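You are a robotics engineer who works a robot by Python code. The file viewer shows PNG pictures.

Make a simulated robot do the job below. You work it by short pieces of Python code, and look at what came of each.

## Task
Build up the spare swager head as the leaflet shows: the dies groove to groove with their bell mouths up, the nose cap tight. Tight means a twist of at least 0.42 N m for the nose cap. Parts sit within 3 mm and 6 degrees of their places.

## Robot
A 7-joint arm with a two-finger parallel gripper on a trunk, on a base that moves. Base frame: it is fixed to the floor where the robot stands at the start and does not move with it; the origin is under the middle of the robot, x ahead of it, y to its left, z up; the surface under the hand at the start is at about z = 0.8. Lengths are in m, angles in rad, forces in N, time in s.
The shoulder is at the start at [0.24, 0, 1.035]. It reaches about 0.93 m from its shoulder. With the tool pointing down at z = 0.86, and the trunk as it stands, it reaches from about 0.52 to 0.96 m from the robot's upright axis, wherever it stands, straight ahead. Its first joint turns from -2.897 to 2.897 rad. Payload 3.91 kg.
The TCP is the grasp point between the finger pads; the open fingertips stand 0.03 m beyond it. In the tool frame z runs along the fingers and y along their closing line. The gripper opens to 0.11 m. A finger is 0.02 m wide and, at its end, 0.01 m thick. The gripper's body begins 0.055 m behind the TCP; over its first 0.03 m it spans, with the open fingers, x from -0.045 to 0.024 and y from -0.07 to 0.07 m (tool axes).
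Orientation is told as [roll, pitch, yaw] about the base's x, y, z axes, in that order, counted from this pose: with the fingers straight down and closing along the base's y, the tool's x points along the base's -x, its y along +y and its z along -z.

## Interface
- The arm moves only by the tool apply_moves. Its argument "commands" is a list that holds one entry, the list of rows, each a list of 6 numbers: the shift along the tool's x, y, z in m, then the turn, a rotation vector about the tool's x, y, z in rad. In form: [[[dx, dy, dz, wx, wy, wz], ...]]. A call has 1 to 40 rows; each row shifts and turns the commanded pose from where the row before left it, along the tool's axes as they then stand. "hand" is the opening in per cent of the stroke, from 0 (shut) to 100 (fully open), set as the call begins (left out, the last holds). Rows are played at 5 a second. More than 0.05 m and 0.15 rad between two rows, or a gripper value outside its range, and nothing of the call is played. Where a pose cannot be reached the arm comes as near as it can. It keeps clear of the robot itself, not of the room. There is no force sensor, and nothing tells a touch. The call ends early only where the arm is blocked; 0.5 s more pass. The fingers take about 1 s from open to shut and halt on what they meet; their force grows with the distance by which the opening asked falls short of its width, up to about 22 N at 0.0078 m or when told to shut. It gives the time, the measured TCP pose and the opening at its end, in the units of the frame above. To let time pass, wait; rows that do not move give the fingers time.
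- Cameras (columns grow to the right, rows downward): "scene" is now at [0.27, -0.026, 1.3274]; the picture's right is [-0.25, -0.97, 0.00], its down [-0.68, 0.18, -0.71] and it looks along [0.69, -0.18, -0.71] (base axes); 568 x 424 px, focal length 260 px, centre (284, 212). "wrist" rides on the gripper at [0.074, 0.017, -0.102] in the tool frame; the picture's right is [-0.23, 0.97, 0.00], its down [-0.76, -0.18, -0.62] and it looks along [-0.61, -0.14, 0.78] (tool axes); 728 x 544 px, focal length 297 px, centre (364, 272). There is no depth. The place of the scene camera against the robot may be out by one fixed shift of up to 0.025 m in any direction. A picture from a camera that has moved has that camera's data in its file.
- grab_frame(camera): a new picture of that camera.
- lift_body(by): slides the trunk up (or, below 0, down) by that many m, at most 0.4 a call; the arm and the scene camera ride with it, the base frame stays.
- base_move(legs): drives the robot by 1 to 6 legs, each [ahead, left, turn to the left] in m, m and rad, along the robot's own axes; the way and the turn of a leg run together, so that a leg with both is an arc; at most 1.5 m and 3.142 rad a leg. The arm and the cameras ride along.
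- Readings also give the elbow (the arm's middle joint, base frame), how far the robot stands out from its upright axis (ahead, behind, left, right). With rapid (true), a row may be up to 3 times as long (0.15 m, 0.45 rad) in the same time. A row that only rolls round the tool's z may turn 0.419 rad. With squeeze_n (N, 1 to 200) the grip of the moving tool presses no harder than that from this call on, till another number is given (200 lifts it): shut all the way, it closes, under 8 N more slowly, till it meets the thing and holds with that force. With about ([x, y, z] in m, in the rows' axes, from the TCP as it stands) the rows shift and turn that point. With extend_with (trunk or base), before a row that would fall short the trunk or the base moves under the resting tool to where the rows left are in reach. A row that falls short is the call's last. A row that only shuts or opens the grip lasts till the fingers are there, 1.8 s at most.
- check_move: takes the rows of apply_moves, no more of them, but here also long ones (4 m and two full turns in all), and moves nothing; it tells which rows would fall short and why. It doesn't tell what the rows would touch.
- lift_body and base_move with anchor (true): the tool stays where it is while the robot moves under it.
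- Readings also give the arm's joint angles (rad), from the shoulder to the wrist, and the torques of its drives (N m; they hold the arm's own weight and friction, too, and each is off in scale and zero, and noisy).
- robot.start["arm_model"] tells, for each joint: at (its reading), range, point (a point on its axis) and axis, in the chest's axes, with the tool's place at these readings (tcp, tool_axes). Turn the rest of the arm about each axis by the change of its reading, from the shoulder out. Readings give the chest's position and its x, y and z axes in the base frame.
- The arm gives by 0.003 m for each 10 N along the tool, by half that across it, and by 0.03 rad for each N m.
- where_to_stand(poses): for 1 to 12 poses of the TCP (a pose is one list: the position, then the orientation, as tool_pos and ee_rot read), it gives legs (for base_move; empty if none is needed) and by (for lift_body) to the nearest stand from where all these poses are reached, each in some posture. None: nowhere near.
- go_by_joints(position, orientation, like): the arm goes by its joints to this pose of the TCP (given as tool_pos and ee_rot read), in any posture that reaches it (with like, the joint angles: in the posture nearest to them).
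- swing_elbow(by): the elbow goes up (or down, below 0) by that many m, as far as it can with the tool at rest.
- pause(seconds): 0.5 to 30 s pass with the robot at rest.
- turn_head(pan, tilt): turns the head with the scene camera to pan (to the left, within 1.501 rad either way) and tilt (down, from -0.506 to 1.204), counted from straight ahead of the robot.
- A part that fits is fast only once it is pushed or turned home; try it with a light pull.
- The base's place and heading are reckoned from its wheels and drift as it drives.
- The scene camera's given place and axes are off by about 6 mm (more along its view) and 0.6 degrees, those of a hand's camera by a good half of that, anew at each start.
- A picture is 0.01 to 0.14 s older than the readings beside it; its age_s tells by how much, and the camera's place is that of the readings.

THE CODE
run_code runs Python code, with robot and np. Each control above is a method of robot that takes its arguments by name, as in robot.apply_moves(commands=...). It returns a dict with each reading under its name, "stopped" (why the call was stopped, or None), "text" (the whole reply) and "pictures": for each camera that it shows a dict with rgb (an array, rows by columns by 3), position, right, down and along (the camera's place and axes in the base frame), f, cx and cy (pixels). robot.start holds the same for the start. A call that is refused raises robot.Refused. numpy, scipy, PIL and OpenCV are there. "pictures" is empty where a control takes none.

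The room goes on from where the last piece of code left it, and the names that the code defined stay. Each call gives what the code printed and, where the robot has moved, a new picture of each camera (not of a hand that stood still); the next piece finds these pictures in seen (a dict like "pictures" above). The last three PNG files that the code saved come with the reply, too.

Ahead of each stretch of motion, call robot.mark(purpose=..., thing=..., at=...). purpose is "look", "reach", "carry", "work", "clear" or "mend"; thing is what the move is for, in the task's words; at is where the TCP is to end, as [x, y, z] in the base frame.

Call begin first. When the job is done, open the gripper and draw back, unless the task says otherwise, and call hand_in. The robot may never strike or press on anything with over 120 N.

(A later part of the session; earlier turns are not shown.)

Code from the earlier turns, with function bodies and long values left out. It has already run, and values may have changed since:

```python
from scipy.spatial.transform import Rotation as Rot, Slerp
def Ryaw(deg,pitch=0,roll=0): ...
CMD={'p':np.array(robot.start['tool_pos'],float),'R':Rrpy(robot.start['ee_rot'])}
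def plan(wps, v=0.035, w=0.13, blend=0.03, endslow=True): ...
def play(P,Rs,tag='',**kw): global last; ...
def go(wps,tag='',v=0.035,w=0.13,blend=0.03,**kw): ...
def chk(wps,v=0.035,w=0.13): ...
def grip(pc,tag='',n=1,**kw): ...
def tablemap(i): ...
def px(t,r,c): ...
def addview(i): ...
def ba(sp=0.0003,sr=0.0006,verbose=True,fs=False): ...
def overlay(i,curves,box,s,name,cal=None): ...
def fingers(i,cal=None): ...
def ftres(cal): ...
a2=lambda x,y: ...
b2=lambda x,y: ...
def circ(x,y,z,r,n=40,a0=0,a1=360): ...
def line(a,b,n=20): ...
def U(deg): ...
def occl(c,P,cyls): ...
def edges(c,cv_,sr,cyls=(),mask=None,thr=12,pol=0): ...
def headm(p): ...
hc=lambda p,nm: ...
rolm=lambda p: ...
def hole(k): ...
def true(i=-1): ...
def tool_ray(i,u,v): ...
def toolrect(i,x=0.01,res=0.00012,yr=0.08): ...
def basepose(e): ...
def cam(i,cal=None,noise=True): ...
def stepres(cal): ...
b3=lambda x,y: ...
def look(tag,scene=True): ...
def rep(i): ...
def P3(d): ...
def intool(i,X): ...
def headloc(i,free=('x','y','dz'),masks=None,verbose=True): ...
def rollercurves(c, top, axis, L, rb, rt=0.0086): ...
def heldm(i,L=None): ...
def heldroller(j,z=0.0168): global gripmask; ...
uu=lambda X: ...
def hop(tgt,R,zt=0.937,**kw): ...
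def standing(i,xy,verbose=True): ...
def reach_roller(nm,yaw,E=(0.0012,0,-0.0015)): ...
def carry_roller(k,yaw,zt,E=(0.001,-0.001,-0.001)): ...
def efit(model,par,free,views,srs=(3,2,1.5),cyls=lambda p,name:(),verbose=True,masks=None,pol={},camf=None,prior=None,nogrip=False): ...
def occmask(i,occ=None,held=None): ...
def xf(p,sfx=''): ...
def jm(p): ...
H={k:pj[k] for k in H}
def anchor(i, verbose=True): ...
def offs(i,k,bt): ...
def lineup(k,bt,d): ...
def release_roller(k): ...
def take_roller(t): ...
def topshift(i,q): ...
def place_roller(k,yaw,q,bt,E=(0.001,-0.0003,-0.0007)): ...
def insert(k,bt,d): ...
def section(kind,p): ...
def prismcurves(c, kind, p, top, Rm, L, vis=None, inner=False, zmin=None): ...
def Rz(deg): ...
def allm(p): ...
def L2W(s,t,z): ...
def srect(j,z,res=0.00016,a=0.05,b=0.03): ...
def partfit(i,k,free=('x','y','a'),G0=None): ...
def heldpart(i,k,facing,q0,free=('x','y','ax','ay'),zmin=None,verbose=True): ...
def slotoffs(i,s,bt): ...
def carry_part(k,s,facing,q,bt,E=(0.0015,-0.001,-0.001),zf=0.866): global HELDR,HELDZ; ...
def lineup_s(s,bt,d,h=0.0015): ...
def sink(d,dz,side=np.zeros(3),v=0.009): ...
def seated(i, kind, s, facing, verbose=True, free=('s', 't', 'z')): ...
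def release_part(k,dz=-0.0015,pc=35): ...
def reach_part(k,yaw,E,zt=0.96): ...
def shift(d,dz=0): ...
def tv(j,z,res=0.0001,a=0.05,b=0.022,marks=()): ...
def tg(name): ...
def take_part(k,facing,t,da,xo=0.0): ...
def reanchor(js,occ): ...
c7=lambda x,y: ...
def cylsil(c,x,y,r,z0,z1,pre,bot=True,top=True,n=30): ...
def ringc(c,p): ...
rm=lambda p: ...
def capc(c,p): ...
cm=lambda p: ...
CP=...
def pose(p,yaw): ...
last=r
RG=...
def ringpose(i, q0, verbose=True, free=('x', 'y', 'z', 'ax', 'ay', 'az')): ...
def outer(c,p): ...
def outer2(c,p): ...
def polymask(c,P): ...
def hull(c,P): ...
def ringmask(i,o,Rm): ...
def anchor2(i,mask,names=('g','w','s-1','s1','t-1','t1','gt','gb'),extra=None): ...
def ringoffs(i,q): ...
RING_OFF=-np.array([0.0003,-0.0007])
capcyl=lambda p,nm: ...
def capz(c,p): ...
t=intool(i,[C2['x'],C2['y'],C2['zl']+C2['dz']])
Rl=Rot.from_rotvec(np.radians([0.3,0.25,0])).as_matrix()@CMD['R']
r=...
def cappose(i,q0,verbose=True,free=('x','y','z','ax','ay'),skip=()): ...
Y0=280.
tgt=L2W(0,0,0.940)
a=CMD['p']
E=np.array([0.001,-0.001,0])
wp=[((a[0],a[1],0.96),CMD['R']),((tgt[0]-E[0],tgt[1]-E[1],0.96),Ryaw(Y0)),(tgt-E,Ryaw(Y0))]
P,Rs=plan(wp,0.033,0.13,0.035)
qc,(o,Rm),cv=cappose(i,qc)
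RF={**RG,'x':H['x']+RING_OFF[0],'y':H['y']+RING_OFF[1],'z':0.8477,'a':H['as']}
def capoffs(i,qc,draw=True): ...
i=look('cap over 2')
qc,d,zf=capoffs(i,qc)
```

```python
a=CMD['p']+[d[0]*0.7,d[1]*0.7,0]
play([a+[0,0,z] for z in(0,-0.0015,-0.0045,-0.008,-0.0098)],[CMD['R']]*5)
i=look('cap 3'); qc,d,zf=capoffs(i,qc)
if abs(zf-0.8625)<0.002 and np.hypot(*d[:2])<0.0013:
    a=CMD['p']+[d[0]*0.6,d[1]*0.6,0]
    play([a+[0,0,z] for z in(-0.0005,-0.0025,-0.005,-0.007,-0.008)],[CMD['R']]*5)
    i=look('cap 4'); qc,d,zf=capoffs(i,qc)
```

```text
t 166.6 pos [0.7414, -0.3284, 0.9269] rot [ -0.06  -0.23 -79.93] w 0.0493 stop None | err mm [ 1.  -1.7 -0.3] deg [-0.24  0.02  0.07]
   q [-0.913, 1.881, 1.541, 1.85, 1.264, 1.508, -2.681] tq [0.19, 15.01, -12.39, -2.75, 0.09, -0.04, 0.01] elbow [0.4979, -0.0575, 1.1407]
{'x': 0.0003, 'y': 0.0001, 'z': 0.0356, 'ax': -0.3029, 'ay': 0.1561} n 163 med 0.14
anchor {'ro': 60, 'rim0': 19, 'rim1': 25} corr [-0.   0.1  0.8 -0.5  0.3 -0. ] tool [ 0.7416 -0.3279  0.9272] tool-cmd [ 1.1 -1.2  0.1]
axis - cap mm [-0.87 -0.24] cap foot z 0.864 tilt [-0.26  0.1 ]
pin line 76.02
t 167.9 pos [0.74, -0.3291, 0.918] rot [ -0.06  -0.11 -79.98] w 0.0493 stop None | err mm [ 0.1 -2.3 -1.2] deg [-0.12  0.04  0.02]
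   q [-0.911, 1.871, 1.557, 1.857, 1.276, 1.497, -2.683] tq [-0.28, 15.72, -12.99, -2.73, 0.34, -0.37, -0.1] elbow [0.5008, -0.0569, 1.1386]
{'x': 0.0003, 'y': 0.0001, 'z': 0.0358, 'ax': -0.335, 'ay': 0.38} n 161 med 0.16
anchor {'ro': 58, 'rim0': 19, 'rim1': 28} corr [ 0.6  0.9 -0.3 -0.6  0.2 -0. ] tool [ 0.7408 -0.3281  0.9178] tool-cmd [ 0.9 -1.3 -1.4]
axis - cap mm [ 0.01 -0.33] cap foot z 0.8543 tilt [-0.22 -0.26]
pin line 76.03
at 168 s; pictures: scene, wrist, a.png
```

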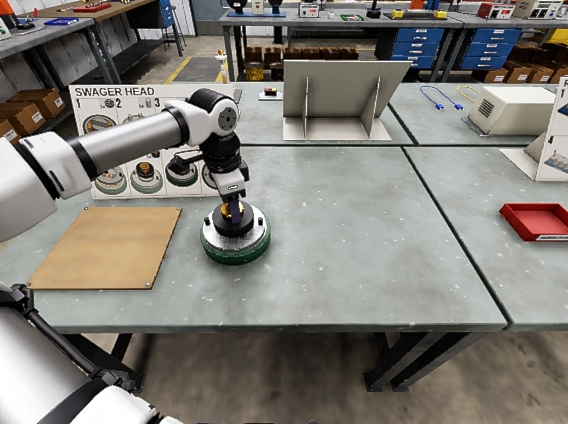

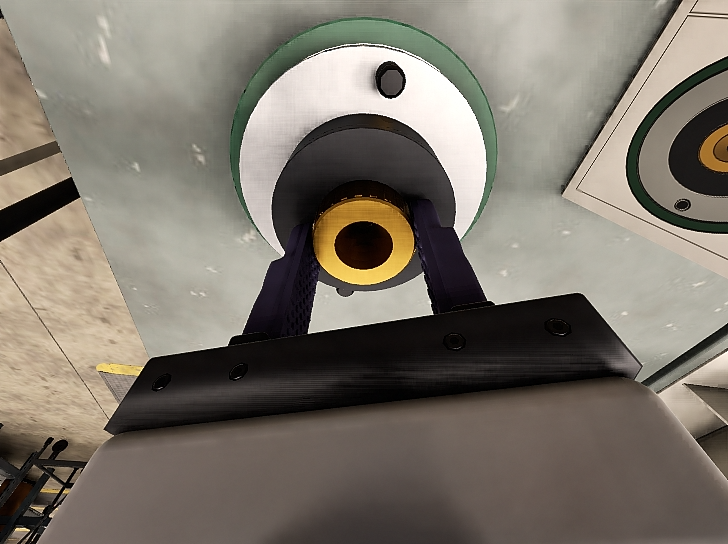

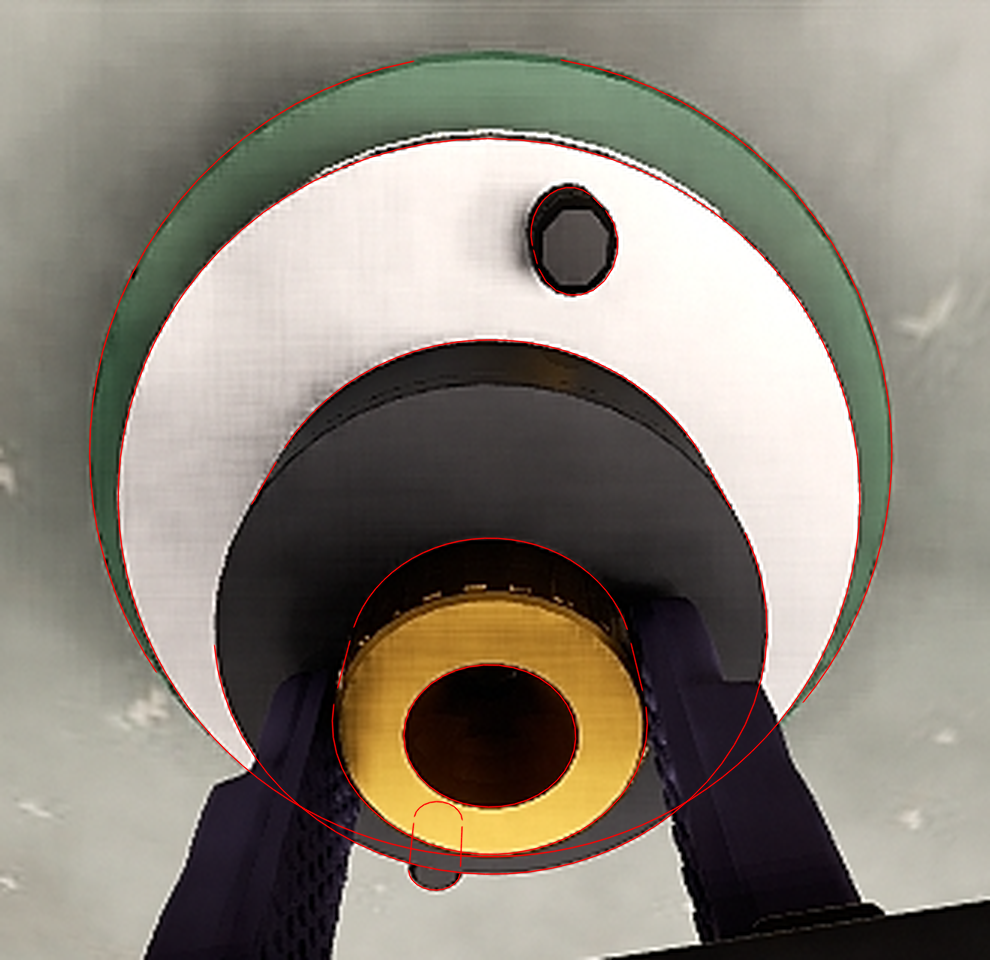

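```python
robot.mark(purpose='work',thing='nose cap',at=list(L2W(0,0,0.912)))
play([CMD['p']+[0,0,z] for z in(-0.001,-0.002)],[CMD['R']]*2)
i=look('cap 5'); qc,d,zf=capoffs(i,qc,False)
YAW=Y0
def turn(deg,dz=0,step=14.,tag='turn',draw=True):
    global YAW,qc,d,zf
    n=max(1,int(np.ceil(deg/step))); fr=np.cumsum(np.minimum(1,np.minimum((np.arange(n+1)+1)/2,(n+1-np.arange(n+1))/2))); fr/=fr[-1]
    r=play([CMD['p']+[0,0,dz*f] for f in fr],[Ryaw(YAW-deg*f) for f in fr]); YAW-=deg
    i=look(tag); print('yaw cmd',YAW,'turned',Y0-YAW); qc,d,zf=capoffs(i,qc,draw); return r
```

```text
t 168.5 pos [0.74, -0.3291, 0.918] rot [ -0.06  -0.11 -79.98] w 0.0493 stop None | err mm [ 0.1 -2.3  0.8] deg [-0.12  0.04  0.02]
   q [-0.911, 1.871, 1.557, 1.857, 1.276, 1.497, -2.684] tq [0.5, 13.66, -10.32, -3.15, 0.06, 0.0, 0.23] elbow [0.5008, -0.0569, 1.1386]
{'x': 0.0003, 'y': 0.0001, 'z': 0.0358, 'ax': -0.2777, 'ay': 0.3845} n 162 med 0.16
anchor {'ro': 59, 'rim0': 20, 'rim1': 30} corr [ 0.5  0.6 -0.2 -0.3  0.  -0. ] tool [ 0.7408 -0.3283  0.9179] tool-cmd [ 0.9 -1.5  0.7]
axis - cap mm [ 0.02 -0.15] cap foot z 0.8544 tilt [-0.19 -0.27]
pin line 75.99
at 169 s; pictures: scene, wrist
```

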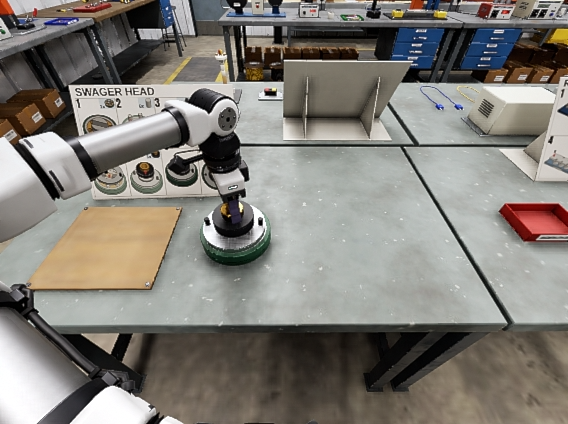

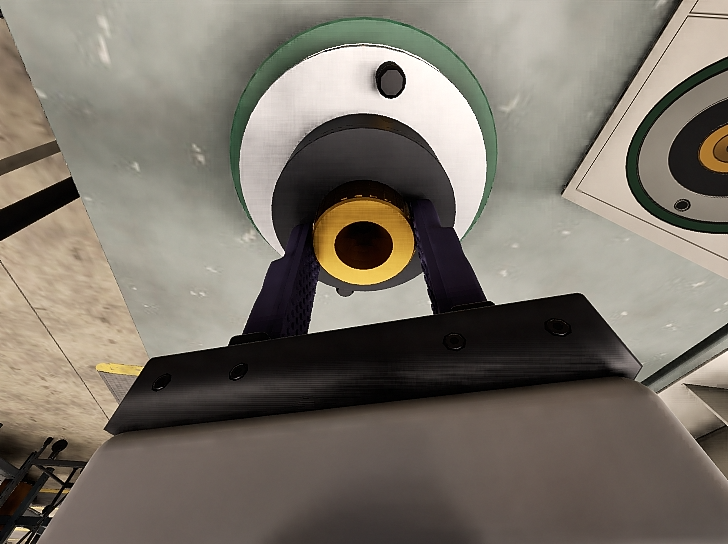

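```python
r=turn(120,dz=-0.0012,step=8.3)
```

```text
t 172.1 pos [0.7416, -0.3291, 0.9178] rot [  0.     0.11 159.91] w 0.0493 stop None | err mm [ 1.7 -2.3  1.8] deg [-0.04 -0.11 -0.09]
   q [-0.899, 1.723, 1.452, 1.857, 1.391, 1.641, -0.625] tq [1.14, 13.07, -10.25, -0.57, -0.22, -0.38, 0.13] elbow [0.5106, -0.0533, 1.0906]
yaw cmd 160.0 turned 120.0
{'x': 0.0003, 'y': 0.0001, 'z': 0.0358, 'ax': -0.3138, 'ay': 0.0219} n 155 med 0.25
anchor {'ro': 50, 'rim0': 28, 'rim1': 23} corr [-0.7  1.   0.2  0.2 -0.1 -0. ] tool [ 0.7405 -0.3278  0.9173] tool-cmd [ 0.6 -1.   1.3]
axis - cap mm [0.04 0.07] cap foot z 0.8537 tilt [-0.02  0.3 ]
pin line 74.88
at 172 s; pictures: scene, wrist, a.png
```

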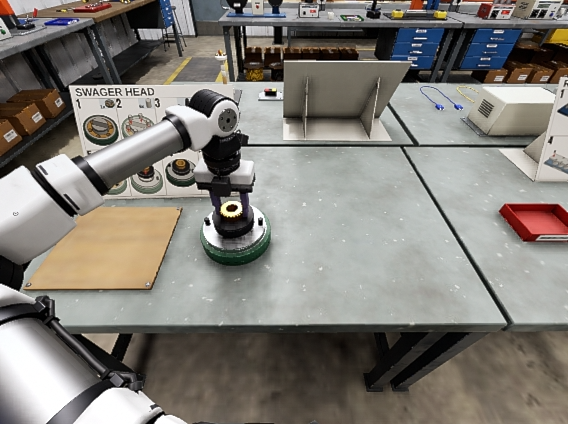

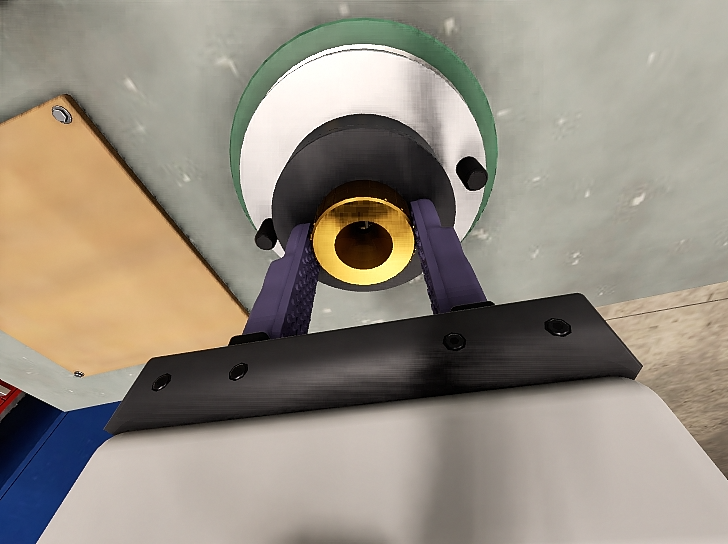

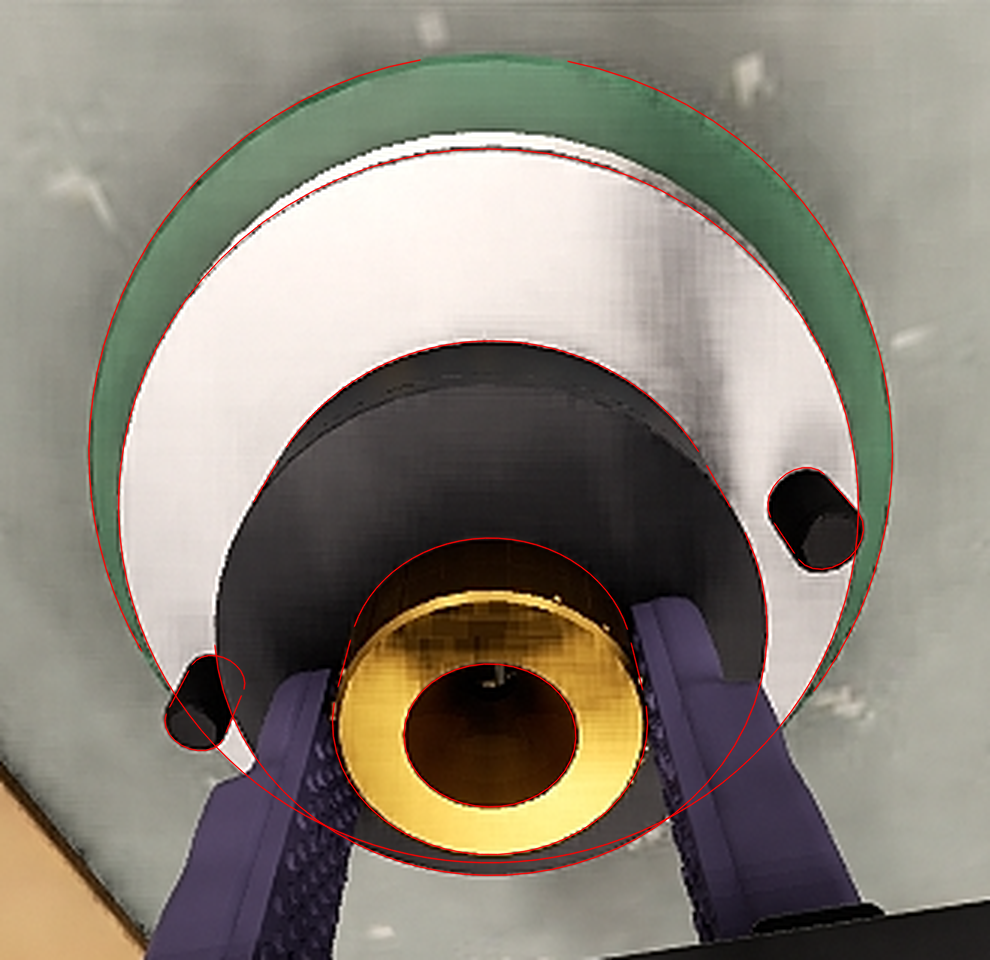

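```python
r=turn(125,dz=-0.0004,step=8.3,draw=False)
def free(r): return abs(r['joint torques'][6])<0.3 and not r['stopped']
if free(r): r=turn(40,dz=-0.0003,step=8.3,draw=False)
if free(r): r=turn(38,dz=-0.0003,step=8.3)
print(last['text'])
```

```text
t 175.7 pos [0.7397, -0.3291, 0.9168] rot [ 0.    0.11 35.35] w 0.0493 stop None | err mm [-0.2 -2.3  1.2] deg [-0.07  0.09  0.35]
   q [-0.885, 1.623, 1.386, 1.859, 1.466, 1.733, 1.538] tq [0.14, 14.23, -10.54, -0.53, 0.08, -0.04, 0.1] elbow [0.5162, -0.0502, 1.0626]
yaw cmd 35.0 turned 245.0
{'x': 0.0004, 'y': 0.0001, 'z': 0.0357, 'ax': -0.1976, 'ay': 0.0328} n 153 med 0.12
anchor {'ro': 56, 'rim0': 26, 'rim1': 21} corr [ 1.1  0.9 -0.9  0.4 -0.5  0. ] tool [ 0.7411 -0.3281  0.9163] tool-cmd [ 1.2 -1.2  0.8]
axis - cap mm [0.25 0.11] cap foot z 0.8529 tilt [ 0.2  -0.09]
pin line 74.99
t 177.3 pos [0.7397, -0.329, 0.9166] rot [ 0.11 -0.06 -5.16] w 0.0493 stop None | err mm [-0.2 -2.2  1.3] deg [ 0.11 -0.07 -0.16]
   q [-0.888, 1.651, 1.389, 1.855, 1.443, 1.721, 2.241] tq [0.13, 14.25, -10.68, -0.75, 0.13, -0.06, 0.14] elbow [0.5139, -0.0516, 1.0655]
yaw cmd -5.0 turned 285.0
{'x': 0.0004, 'y': 0.0001, 'z': 0.0357, 'ax': -0.2377, 'ay': 0.1186} n 149 med 0.11
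anchor {'ro': 49, 'rim0': 22, 'rim1': 16} corr [ 0.3  0.6 -0.6 -0.5 -0.3  0. ] tool [ 0.7409 -0.3283  0.9161] tool-cmd [ 1.  -1.5  0.9]
axis - cap mm [ 0.38 -0.06] cap foot z 0.8527 tilt [-0.   -0.28]
pin line 75.07
t 178.7 pos [0.7397, -0.329, 0.9164] rot [  0.06  -0.17 -42.74] w 0.0493 stop None | err mm [-0.2 -2.2  1.4] deg [-0.07 -0.16  0.26]
   q [-0.883, 1.628, 1.372, 1.855, 1.459, 1.744, 2.899] tq [1.14, 14.19, -10.89, 0.33, -0.3, -0.29, 0.19] elbow [0.5162, -0.0505, 1.0549]
yaw cmd -43.0 turned 323.0
{'x': 0.0004, 'y': 0.0001, 'z': 0.0358, 'ax': -0.0864, 'ay': 0.0995} n 148 med 0.12
anchor {'ro': 59, 'rim0': 22, 'rim1': 21} corr [ 0.6  0.6  0.1 -0.3  0.1  0. ] tool [ 0.7407 -0.3281  0.916 ] tool-cmd [ 0.8 -1.3  1.1]
axis - cap mm [ 0.29 -0.25] cap foot z 0.8525 tilt [-0.07 -0.05]
pin line 75.54
time_s: 178.7
tool_pos: [0.7397, -0.329, 0.9164]
ee_rot: [0.001, -0.003, -0.746]
grip_width: 0.0493
joint angles: [-0.883, 1.628, 1.372, 1.855, 1.459, 1.744, 2.899]
joint torques: [1.14, 14.19, -10.89, 0.33, -0.3, -0.29, 0.19]
elbow: [0.5162, -0.0505, 1.0549]
joints allow a turn about the tool's z of: [0.0, -5.934]
trunk travel left (down, up): [-0.543, 0.139]
robot x, y, heading: [0.0207, -0.3072, -0.005]
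stands out: [0.775, 0.34, 0.34, 0.34]
chest position: [0.162, -0.3063, 1.0272]
chest axes: [[1.0, -0.0021, -0.0001], [0.0021, 1.0, -0.0002], [0.0001, 0.0002, 1.0]]
head pan, tilt: [-0.253, 0.784]
at 179 s; pictures: scene, wrist, a.png
```

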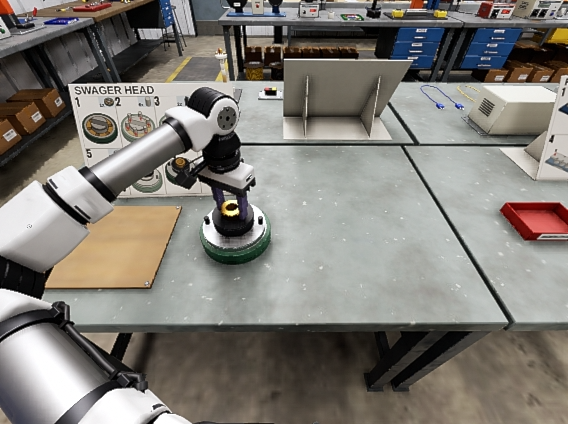

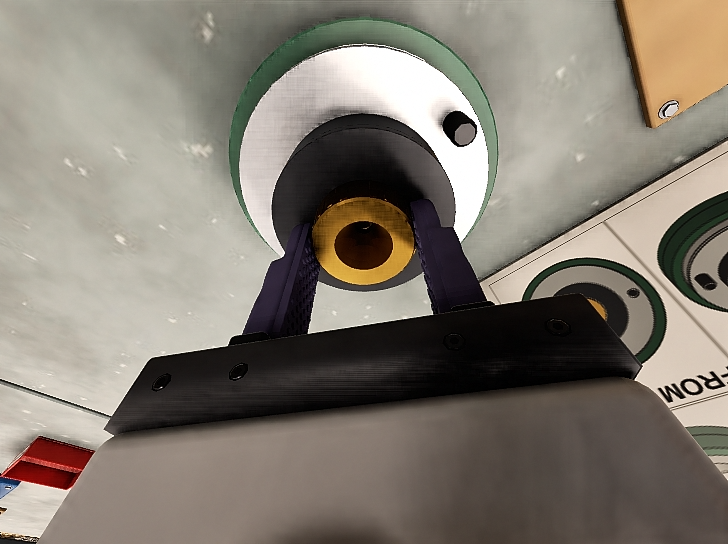

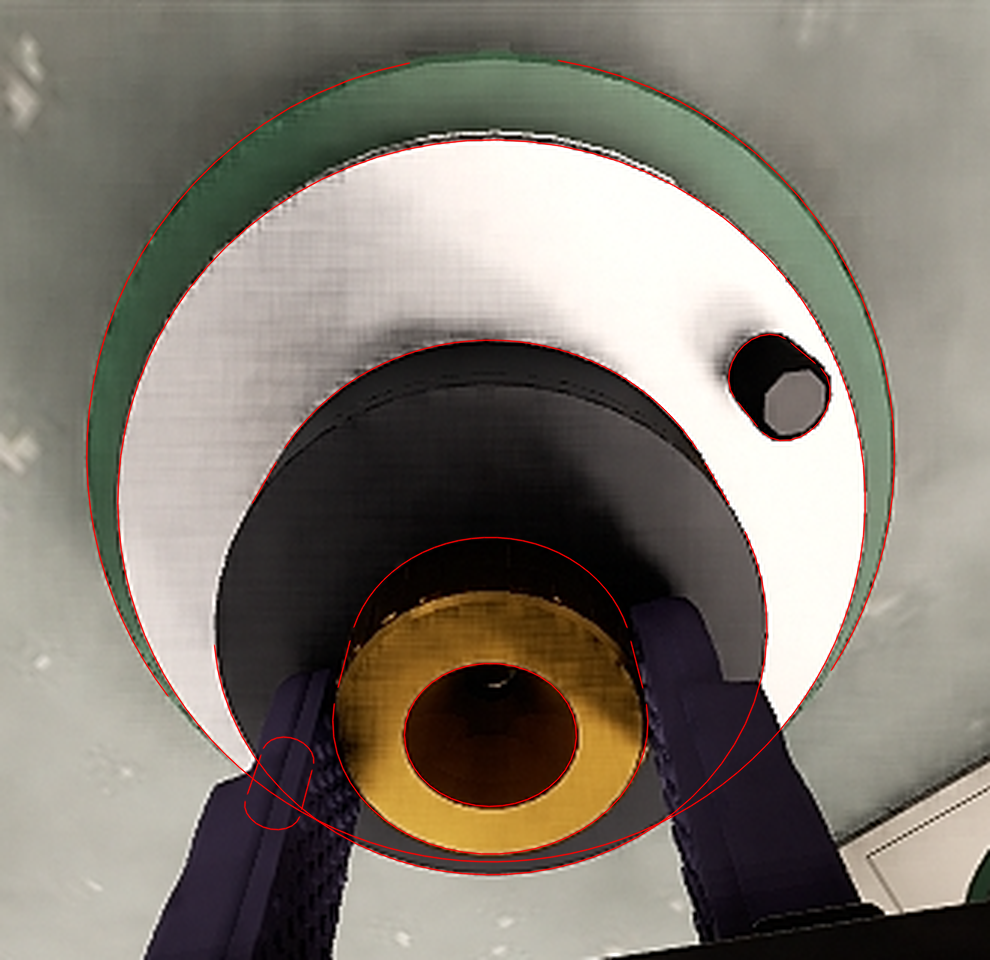

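```python
TOT=323.
def regrip(toyaw=280.):
    global YAW,qc,d,zf
    robot.mark(purpose='work',thing='nose cap (wind the wrist back for a new grip)',at=list(CMD['p']))
    play([CMD['p']+[0,0,0.0012]]*2,[CMD['R']]*2,hand=58)
    deg=toyaw-YAW; n=int(np.ceil(deg/23.))+1; fr=np.cumsum(np.minimum(1,np.minimum((np.arange(n)+1)/2,(n-np.arange(n))/2))); fr/=fr[-1]
    play([CMD['p']]*n,[Ryaw(YAW+deg*f) for f in fr]); YAW=toyaw
    i=look('regrip'); qc,d,zf=capoffs(i,qc)
regrip()
```

```text
t 179.5 pos [0.7401, -0.3287, 0.915] rot [  0.06  -0.17 -42.74] w 0.0633 stop None | err mm [ 0.2 -1.9 -1.2] deg [-0.07 -0.16  0.26]
   q [-0.883, 1.627, 1.375, 1.855, 1.461, 1.742, 2.901] tq [-0.09, 14.63, -10.57, -0.62, 0.07, -0.01, 0.0] elbow [0.5162, -0.0505, 1.0549]
t 183.3 pos [0.7397, -0.3286, 0.9155] rot [  0.17  -0.34 -79.81] w 0.0633 stop None | err mm [-0.2 -1.8 -0.7] deg [-0.31 -0.23  0.19]
   q [-0.916, 1.902, 1.578, 1.862, 1.255, 1.463, -2.681] tq [-0.2, 13.57, -9.81, -2.35, -0.01, -0.11, 0.02] elbow [0.4945, -0.0611, 1.1456]
{'x': 0.0011, 'y': 0.0007, 'z': 0.0355, 'ax': -0.0724, 'ay': 0.4656} n 175 med 0.25
anchor {'ro': 56, 'rim0': 17, 'rim1': 24} corr [ 0.3 -0.   0.1 -0.5  0.1 -0. ] tool [ 0.7402 -0.3288  0.9157] tool-cmd [ 0.3 -1.9 -0.4]
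axis - cap mm [ 0.01 -0.35] cap foot z 0.8525 tilt [-0.17 -0.12]
pin line 76.25
at 183 s; pictures: scene, wrist, a.png
```

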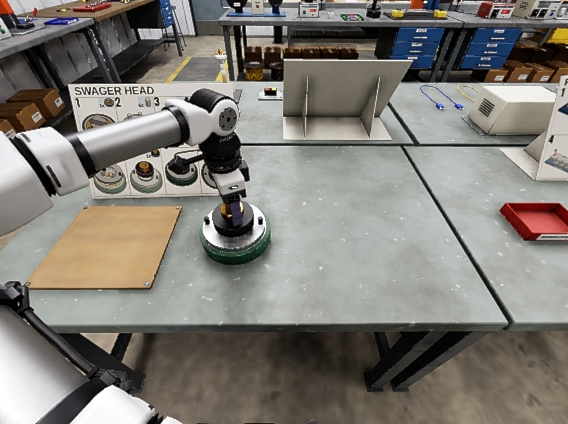

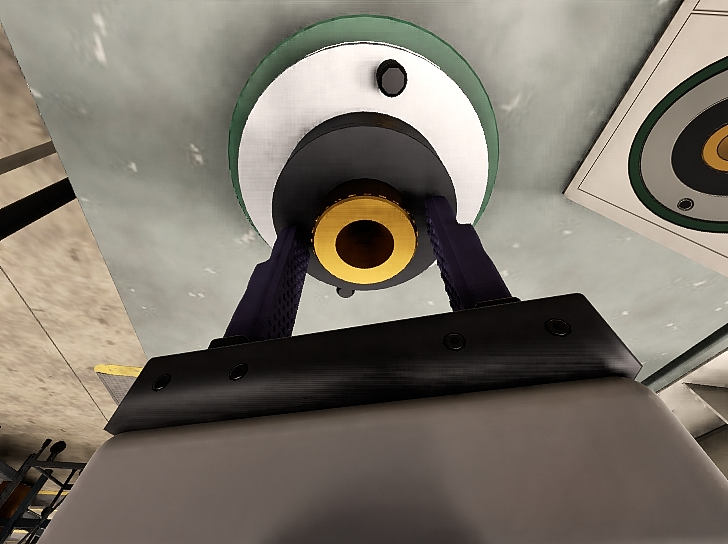

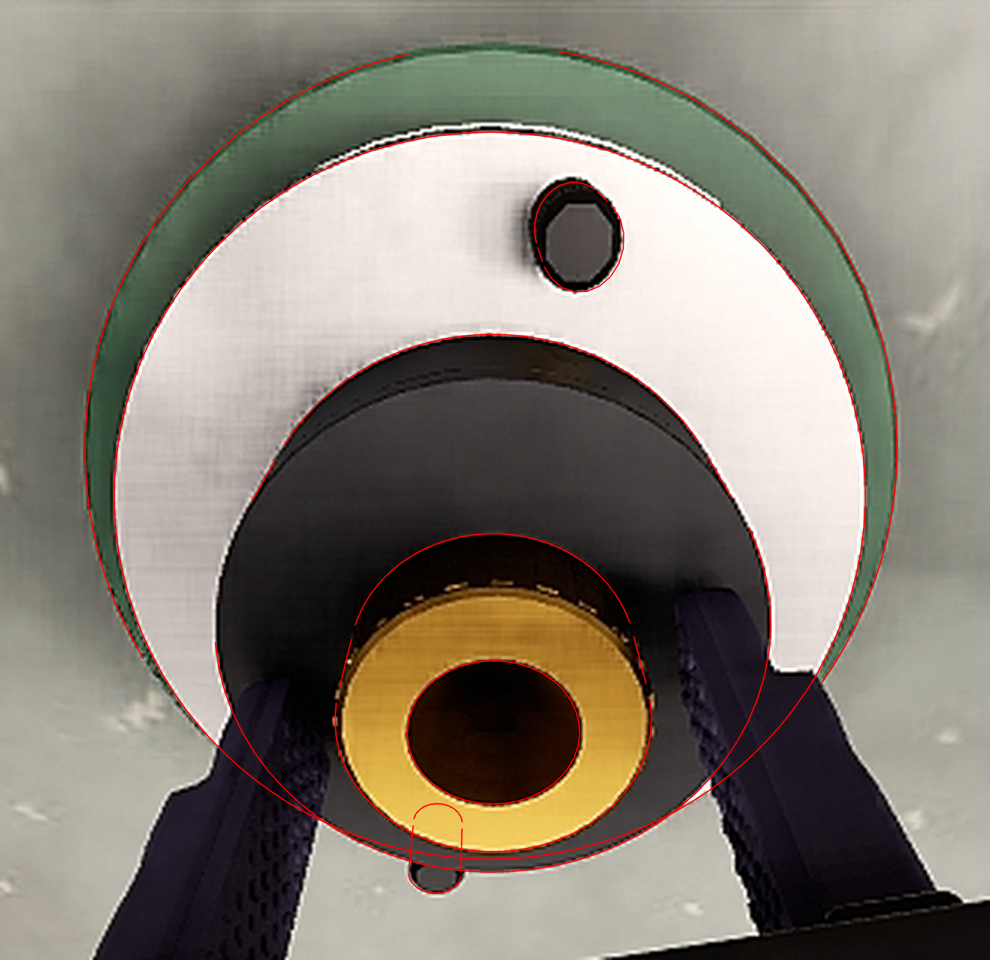

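```python
robot.mark(purpose='work',thing='nose cap (screw tight)',at=[0.7409,-0.3281,0.915])
p=CMD['p']+CMD['R']@[0.0006,0.0005,0]
play([p],[CMD['R']],hand=40,squeeze_n=7)
r=grip(0,squeeze_n=200)
print(r['grip_width'],r['joint torques'])
for k in range(3):
    r=turn(33,dz=-0.002*33/360,step=8.3,draw=(k==2)); TOT+=33
    print('TOT',TOT,'tq',r['joint torques'],r['grip_width'])
    if not free(r): break
```

```text
t 184.8 pos [0.7401, -0.3288, 0.9155] rot [  0.06  -0.34 -79.7 ] w 0.0484 stop None | err mm [-0.2 -2.6 -0.7] deg [-0.33 -0.12  0.3 ]
   q [-0.915, 1.902, 1.58, 1.859, 1.253, 1.463, -2.679] tq [-1.26, 13.58, -10.0, -3.45, 0.33, 0.22, 0.08] elbow [0.494, -0.0607, 1.143]
t 185.4 pos [0.7401, -0.3288, 0.9155] rot [  0.06  -0.46 -79.81] w 0.0484 stop None | err mm [-0.2 -2.6 -0.7] deg [-0.44 -0.14  0.19]
   q [-0.915, 1.902, 1.58, 1.859, 1.253, 1.463, -2.679] tq [-0.09, 14.15, -9.79, -2.76, 0.18, 0.2, 0.01] elbow [0.494, -0.0607, 1.143]
0.0484 [-0.09, 14.15, -9.79, -2.76, 0.18, 0.2, 0.01]
t 186.8 pos [0.74, -0.3288, 0.9153] rot [   0.     -0.29 -112.7 ] w 0.0484 stop None | err mm [-0.3 -2.6 -0.7] deg [-0.26  0.11  0.3 ]
   q [-0.909, 1.843, 1.539, 1.855, 1.297, 1.522, -2.121] tq [-1.26, 14.09, -10.3, -3.71, 1.05, -0.12, 0.21] elbow [0.5058, -0.0577, 1.1241]
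yaw cmd 247.0 turned 33.0
{'x': 0.0007, 'y': 0.0001, 'z': 0.0352, 'ax': -0.2163, 'ay': 0.4638} n 169 med 0.24
anchor {'ro': 58, 'rim0': 25, 'rim1': 29} corr [-0.4  1.1  0.3 -0.7  0.3 -0. ] tool [ 0.7406 -0.3284  0.9153] tool-cmd [ 0.3 -2.2 -0.6]
axis - cap mm [-0.13 -0.15] cap foot z 0.8524 tilt [-0.26 -0.01]
pin line 75.34
TOT 356.0 tq [-1.26, 14.09, -10.3, -3.71, 1.05, -0.12, 0.21] 0.0484
t 188.2 pos [0.7399, -0.3287, 0.9151] rot [   0.06   -0.34 -145.88] w 0.0484 stop None | err mm [-0.4 -2.5 -0.7] deg [-0.24  0.25  0.13]
   q [-0.908, 1.803, 1.51, 1.854, 1.326, 1.564, -1.55] tq [-0.77, 14.25, -10.31, -3.55, 0.88, 0.06, 0.18] elbow [0.5059, -0.0557, 1.115]
yaw cmd 214.0 turned 66.0
{'x': 0.0007, 'y': 0.0003, 'z': 0.0353, 'ax': 0.2023, 'ay': 0.5191} n 162 med 0.22
anchor {'ro': 58, 'rim0': 27, 'rim1': 28} corr [ 0.7  0.5 -0.2  0.1 -0.  -0. ] tool [ 0.7404 -0.3283  0.9151] tool-cmd [ 0.1 -2.1 -0.7]
axis - cap mm [-0.06 -0.02] cap foot z 0.8521 tilt [-0.08 -0.28]
pin line 75.13
TOT 389.0 tq [-0.77, 14.25, -10.31, -3.55, 0.88, 0.06, 0.18] 0.0484
t 189.4 pos [0.7398, -0.3285, 0.9149] rot [   0.06   -0.06 -178.65] w 0.0484 stop None | err mm [-0.5 -2.3 -0.7] deg [-0.06  0.06  0.35]
   q [-0.902, 1.765, 1.473, 1.852, 1.354, 1.611, -0.99] tq [-0.04, 14.44, -10.75, -2.46, 0.74, -0.25, 0.16] elbow [0.5085, -0.0545, 1.099]
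yaw cmd 181.0 turned 99.0
{'x': 0.0007, 'y': 0.0002, 'z': 0.0352, 'ax': 0.0845, 'ay': 0.2265} n 159 med 0.12
anchor {'ro': 54, 'rim0': 25, 'rim1': 19} corr [ 0.6  0.6  0.4  0.   0.1 -0. ] tool [ 0.7402 -0.328   0.915 ] tool-cmd [-0.1 -1.8 -0.6]
axis - cap mm [-0.04  0.03] cap foot z 0.8521 tilt [-0.13 -0.03]
pin line 75.04
TOT 422.0 tq [-0.04, 14.44, -10.75, -2.46, 0.74, -0.25, 0.16] 0.0484
at 189 s; pictures: scene, wrist, a.png
```

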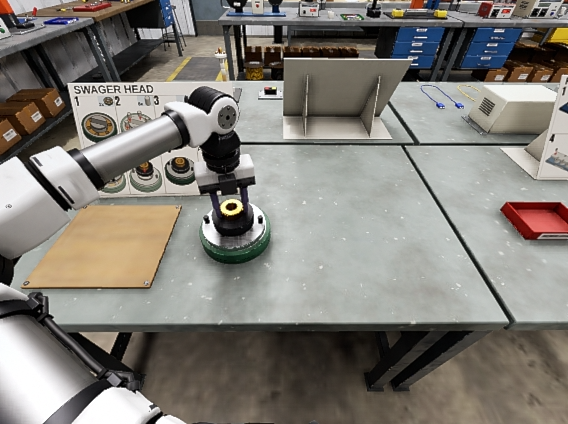

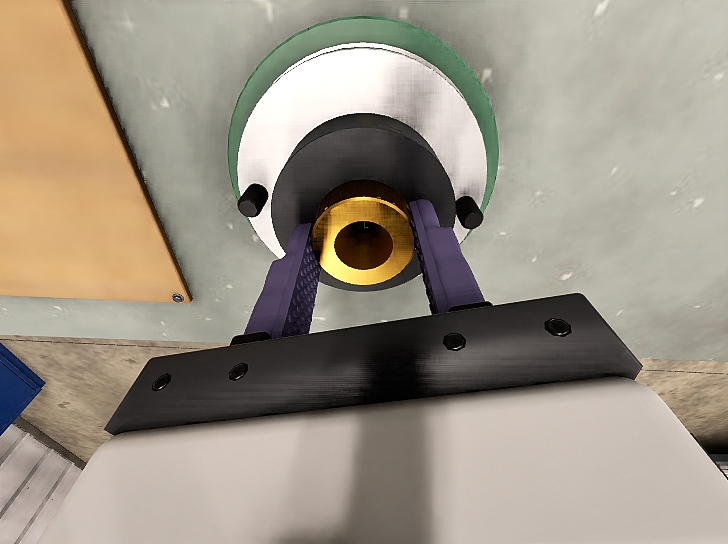

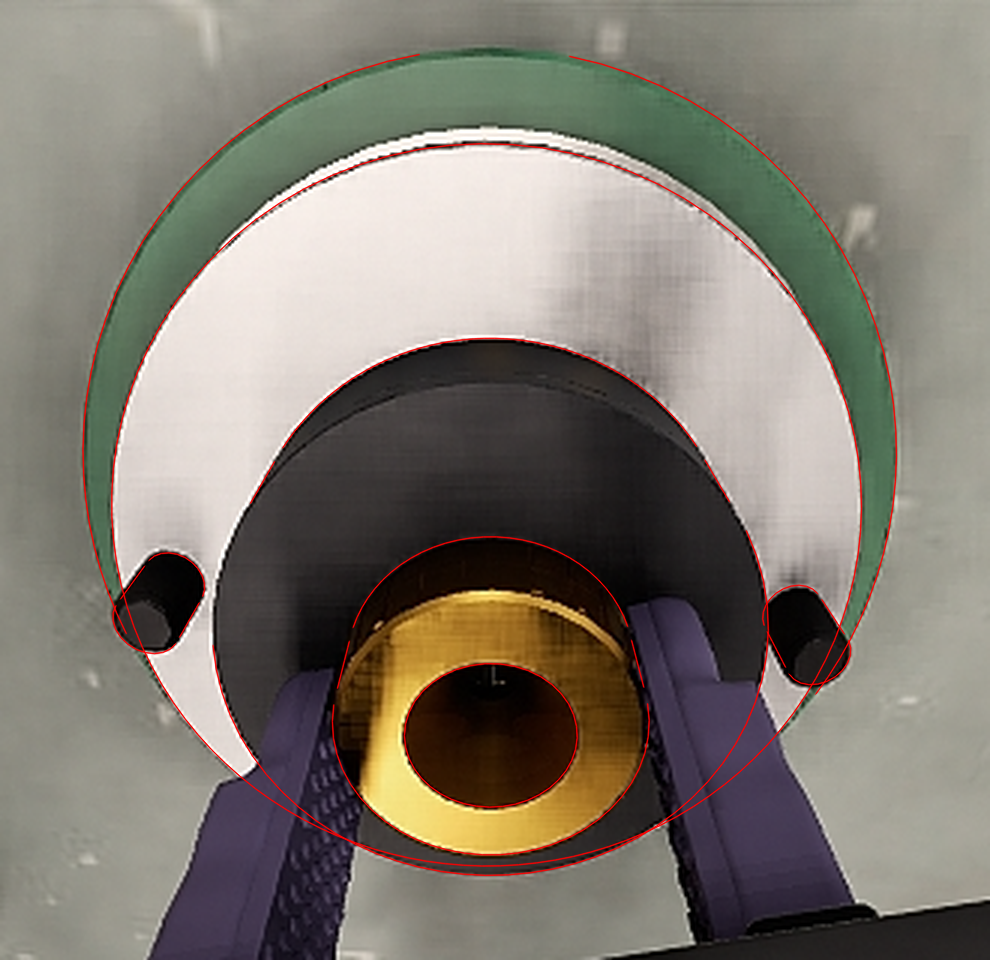

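```python
for k in range(5):
    dg=min(44.6,YAW+42)
    if dg<5: break
    r=turn(dg,dz=-0.002*dg/360,step=8.3,draw=True); TOT+=dg
    print('TOT',TOT,'tq',r['joint torques'],r['grip_width'])
    if not free(r): break
```

```text
t 191.1 pos [0.7399, -0.3283, 0.9147] rot [ -0.06  -0.06 136.65] w 0.0484 stop None | err mm [-0.4 -2.1 -0.7] deg [0.08 0.   0.25]
   q [-0.899, 1.723, 1.442, 1.854, 1.388, 1.653, -0.222] tq [0.18, 14.74, -12.15, -2.56, 0.7, -0.41, 0.18] elbow [0.5105, -0.0505, 1.084]
yaw cmd 136.4 turned 143.6
{'x': 0.0007, 'y': 0.0002, 'z': 0.0352, 'ax': 0.086, 'ay': 0.1852} n 164 med 0.23
anchor {'ro': 61, 'rim0': 27, 'rim1': 24} corr [ 0.7  0.5 -0.1  0.1  0.2  0. ] tool [ 0.7405 -0.3276  0.9147] tool-cmd [ 0.2 -1.4 -0.7]
axis - cap mm [0.   0.14] cap foot z 0.8518 tilt [-0.19  0.  ]
pin line 74.87
TOT 466.6 tq [0.18, 14.74, -12.15, -2.56, 0.7, -0.41, 0.18] 0.0484
t 193.1 pos [0.7407, -0.3276, 0.9156] rot [-0.06 -0.06 91.9 ] w 0.0484 stop None | err mm [ 0.4 -1.4  0.5] deg [ 0.06 -0.06  0.1 ]
   q [-0.894, 1.686, 1.414, 1.854, 1.415, 1.688, 0.559] tq [0.14, 14.97, -12.1, -2.21, 0.77, -0.55, 0.17] elbow [0.5119, -0.0513, 1.0725]
yaw cmd 91.80000000000001 turned 188.2
{'x': 0.0007, 'y': 0.0003, 'z': 0.0352, 'ax': 0.1433, 'ay': 0.1384} n 142 med 0.13
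anchor {'ro': 59, 'rim0': 24, 'rim1': 23} corr [ 0.3  0.1 -0.4  0.4 -0.1  0. ] tool [ 0.741  -0.3276  0.9144] tool-cmd [ 0.7 -1.4 -0.7]
axis - cap mm [0.03 0.2 ] cap foot z 0.8515 tilt [-0.21  0.05]
pin line 75.71
TOT 511.20000000000005 tq [0.14, 14.97, -12.1, -2.21, 0.77, -0.55, 0.17] 0.0484
t 195.2 pos [0.7409, -0.3277, 0.9154] rot [-0.06 -0.06 47.15] w 0.0484 stop None | err mm [ 0.6 -1.5  0.5] deg [ 0.   -0.08 -0.05]
   q [-0.888, 1.655, 1.391, 1.854, 1.438, 1.719, 1.332] tq [-0.62, 16.34, -12.78, -0.27, -0.35, 0.35, -0.01] elbow [0.5161, -0.0527, 1.0628]
yaw cmd 47.20000000000001 turned 232.79999999999998
{'x': 0.0008, 'y': 0.0002, 'z': 0.0352, 'ax': -0.0073, 'ay': 0.0384} n 142 med 0.11
anchor {'ro': 58, 'rim0': 30, 'rim1': 21} corr [ 0.6  0.5 -0.8  0.4 -0.3  0. ] tool [ 0.7412 -0.3278  0.9141] tool-cmd [ 1.  -1.6 -0.8]
axis - cap mm [0.23 0.12] cap foot z 0.8511 tilt [-0.07 -0.01]
pin line 75.37
TOT 555.8000000000001 tq [-0.62, 16.34, -12.78, -0.27, -0.35, 0.35, -0.01] 0.0484
t 196.9 pos [0.741, -0.3279, 0.9152] rot [0.06 0.11 2.86] w 0.0484 stop None | err mm [ 0.7 -1.7  0.6] deg [0.05 0.12 0.26]
   q [-0.89, 1.651, 1.4, 1.857, 1.443, 1.712, 2.105] tq [-0.9, 16.24, -13.75, -2.1, 0.5, 0.5, 0.15] elbow [0.5154, -0.0519, 1.0651]
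yaw cmd 2.6000000000000085 turned 277.4
{'x': 0.0008, 'y': 0.0002, 'z': 0.0351, 'ax': -0.1359, 'ay': 0.0272} n 148 med 0.12
anchor {'ro': 49, 'rim0': 23, 'rim1': 17} corr [ 0.2 -0.5 -0.7 -0.4 -0.5  0. ] tool [ 0.7414 -0.3282  0.9138] tool-cmd [ 1.1 -2.  -0.8]
axis - cap mm [ 0.36 -0.13] cap foot z 0.851 tilt [ 0.11 -0.15]
pin line 75.19
TOT 600.4000000000001 tq [-0.9, 16.24, -13.75, -2.1, 0.5, 0.5, 0.15] 0.0484
t 198.7 pos [0.7405, -0.3284, 0.914] rot [  0.06   0.11 -41.94] w 0.0484 stop None | err mm [ 0.2 -2.2 -0.4] deg [0.12 0.05 0.06]
   q [-0.883, 1.625, 1.381, 1.855, 1.463, 1.738, 2.883] tq [-1.33, 16.68, -14.33, -2.46, 1.05, 0.01, 0.2] elbow [0.5154, -0.0504, 1.0552]
yaw cmd -41.99999999999999 turned 322.0
{'x': 0.0008, 'y': 0.0001, 'z': 0.0352, 'ax': -0.1456, 'ay': -0.0488} n 150 med 0.13
anchor {'ro': 58, 'rim0': 25, 'rim1': 22} corr [ 0.1  0.4 -0.  -0.5 -0.1  0. ] tool [ 0.7412 -0.3285  0.9136] tool-cmd [ 0.9 -2.3 -0.7]
axis - cap mm [ 0.25 -0.28] cap foot z 0.8508 tilt [-0.05 -0.12]
pin line 75.69
TOT 645.0000000000001 tq [-1.33, 16.68, -14.33, -2.46, 1.05, 0.01, 0.2] 0.0484
at 199 s; pictures: scene, wrist, a.png
```

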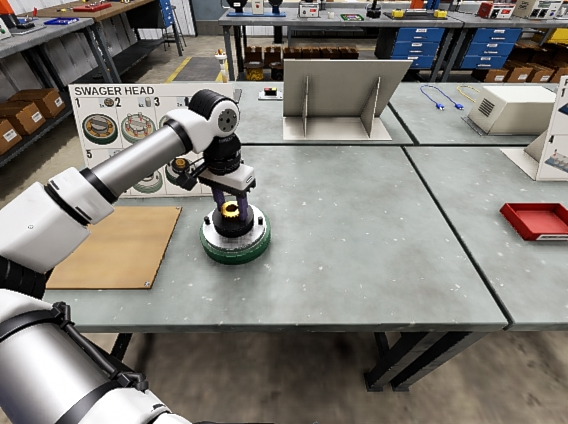

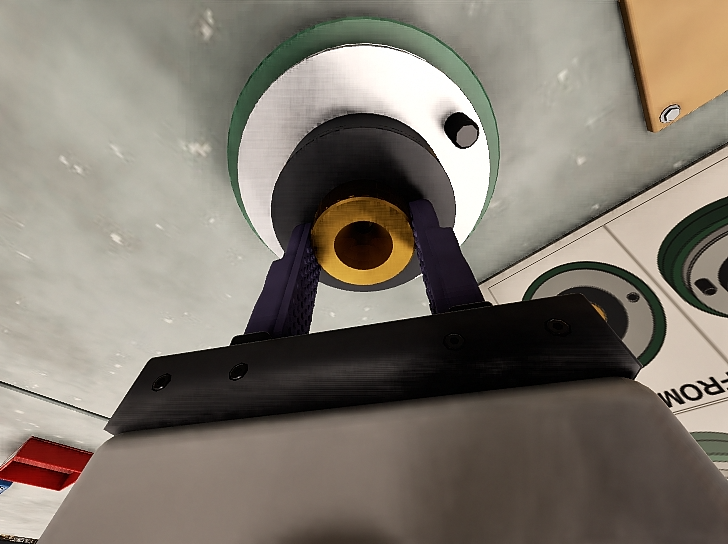

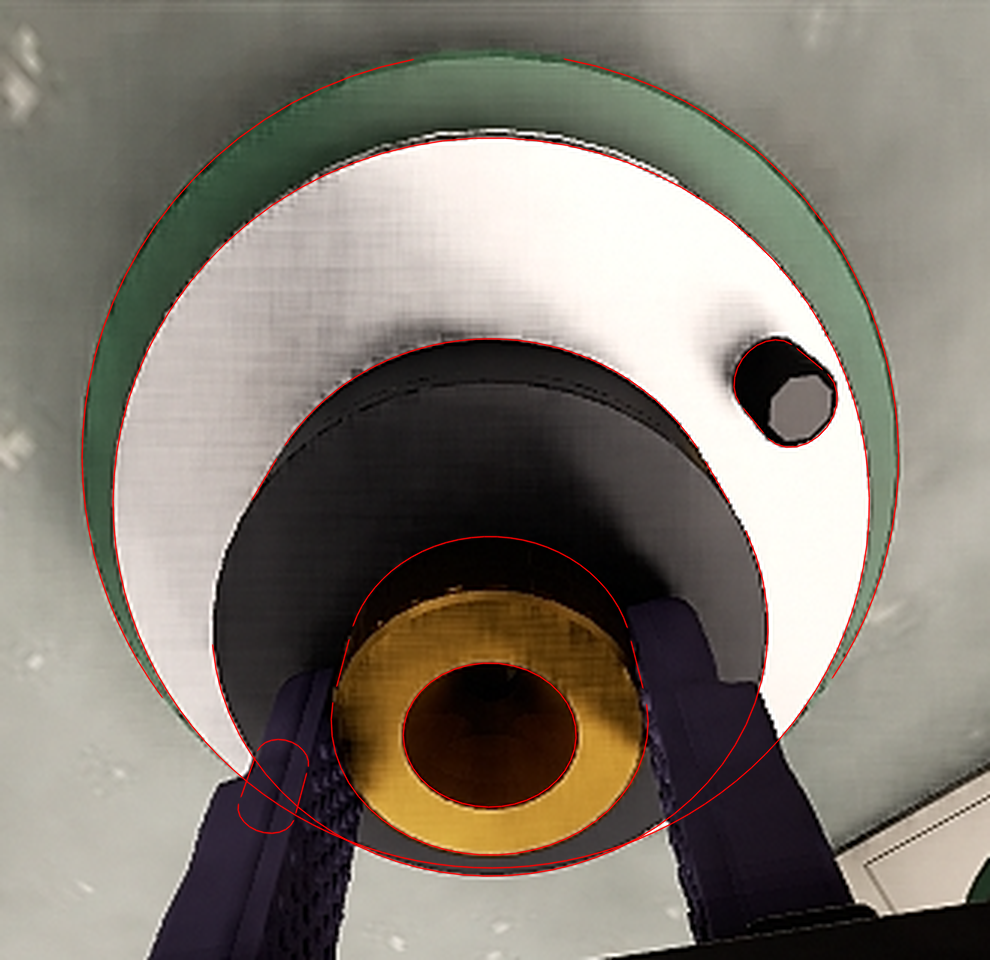

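```python
def regrip(toyaw=280.,up=0.0):
    global YAW,qc,d,zf
    robot.mark(purpose='work',thing='nose cap (wind the wrist back for a new grip)',at=list(CMD['p']))
    play([CMD['p']+[0,0,up]],[CMD['R']],hand=58)
    deg=toyaw-YAW; n=int(np.ceil(deg/23.))+1; fr=np.cumsum(np.minimum(1,np.minimum((np.arange(n)+1)/2,(n-np.arange(n))/2))); fr/=fr[-1]
    play([CMD['p']]*n,[Ryaw(YAW+deg*f) for f in fr]); YAW=toyaw
    i=look('regrip'); qc,d,zf=capoffs(i,qc)
regrip()
```

```text
t 200.0 pos [0.7418, -0.328, 0.9161] rot [  0.06   0.11 -41.94] w 0.0643 stop None | err mm [ 1.5 -1.8  1.7] deg [0.12 0.05 0.06]
   q [-0.883, 1.627, 1.379, 1.852, 1.461, 1.74, 2.887] tq [0.25, 14.24, -10.32, -0.52, 0.13, -0.03, -0.01] elbow [0.5211, -0.05, 1.0559]
t 203.5 pos [0.7417, -0.3278, 0.9159] rot [  0.29  -0.06 -79.76] w 0.0643 stop None | err mm [ 1.4 -1.6  1.5] deg [-0.01 -0.29  0.24]
   q [-0.913, 1.913, 1.587, 1.857, 1.251, 1.459, -2.679] tq [0.2, 13.72, -9.97, -2.69, 0.03, 0.0, 0.09] elbow [0.4983, -0.0617, 1.1479]
{'x': -0.0004, 'y': -0.0006, 'z': 0.0372, 'ax': -0.0156, 'ay': 0.252} n 180 med 0.11
anchor {'ro': 56, 'rim0': 16, 'rim1': 25} corr [-0.6  0.7  0.3 -0.5  0.1 -0. ] tool [ 0.7412 -0.3273  0.9155] tool-cmd [ 0.9 -1.2  1.2]
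axis - cap mm [-0.03 -0.3 ] cap foot z 0.8507 tilt [-0.25 -0.23]
pin line 75.97
at 203 s; pictures: scene, wrist, a.png
```

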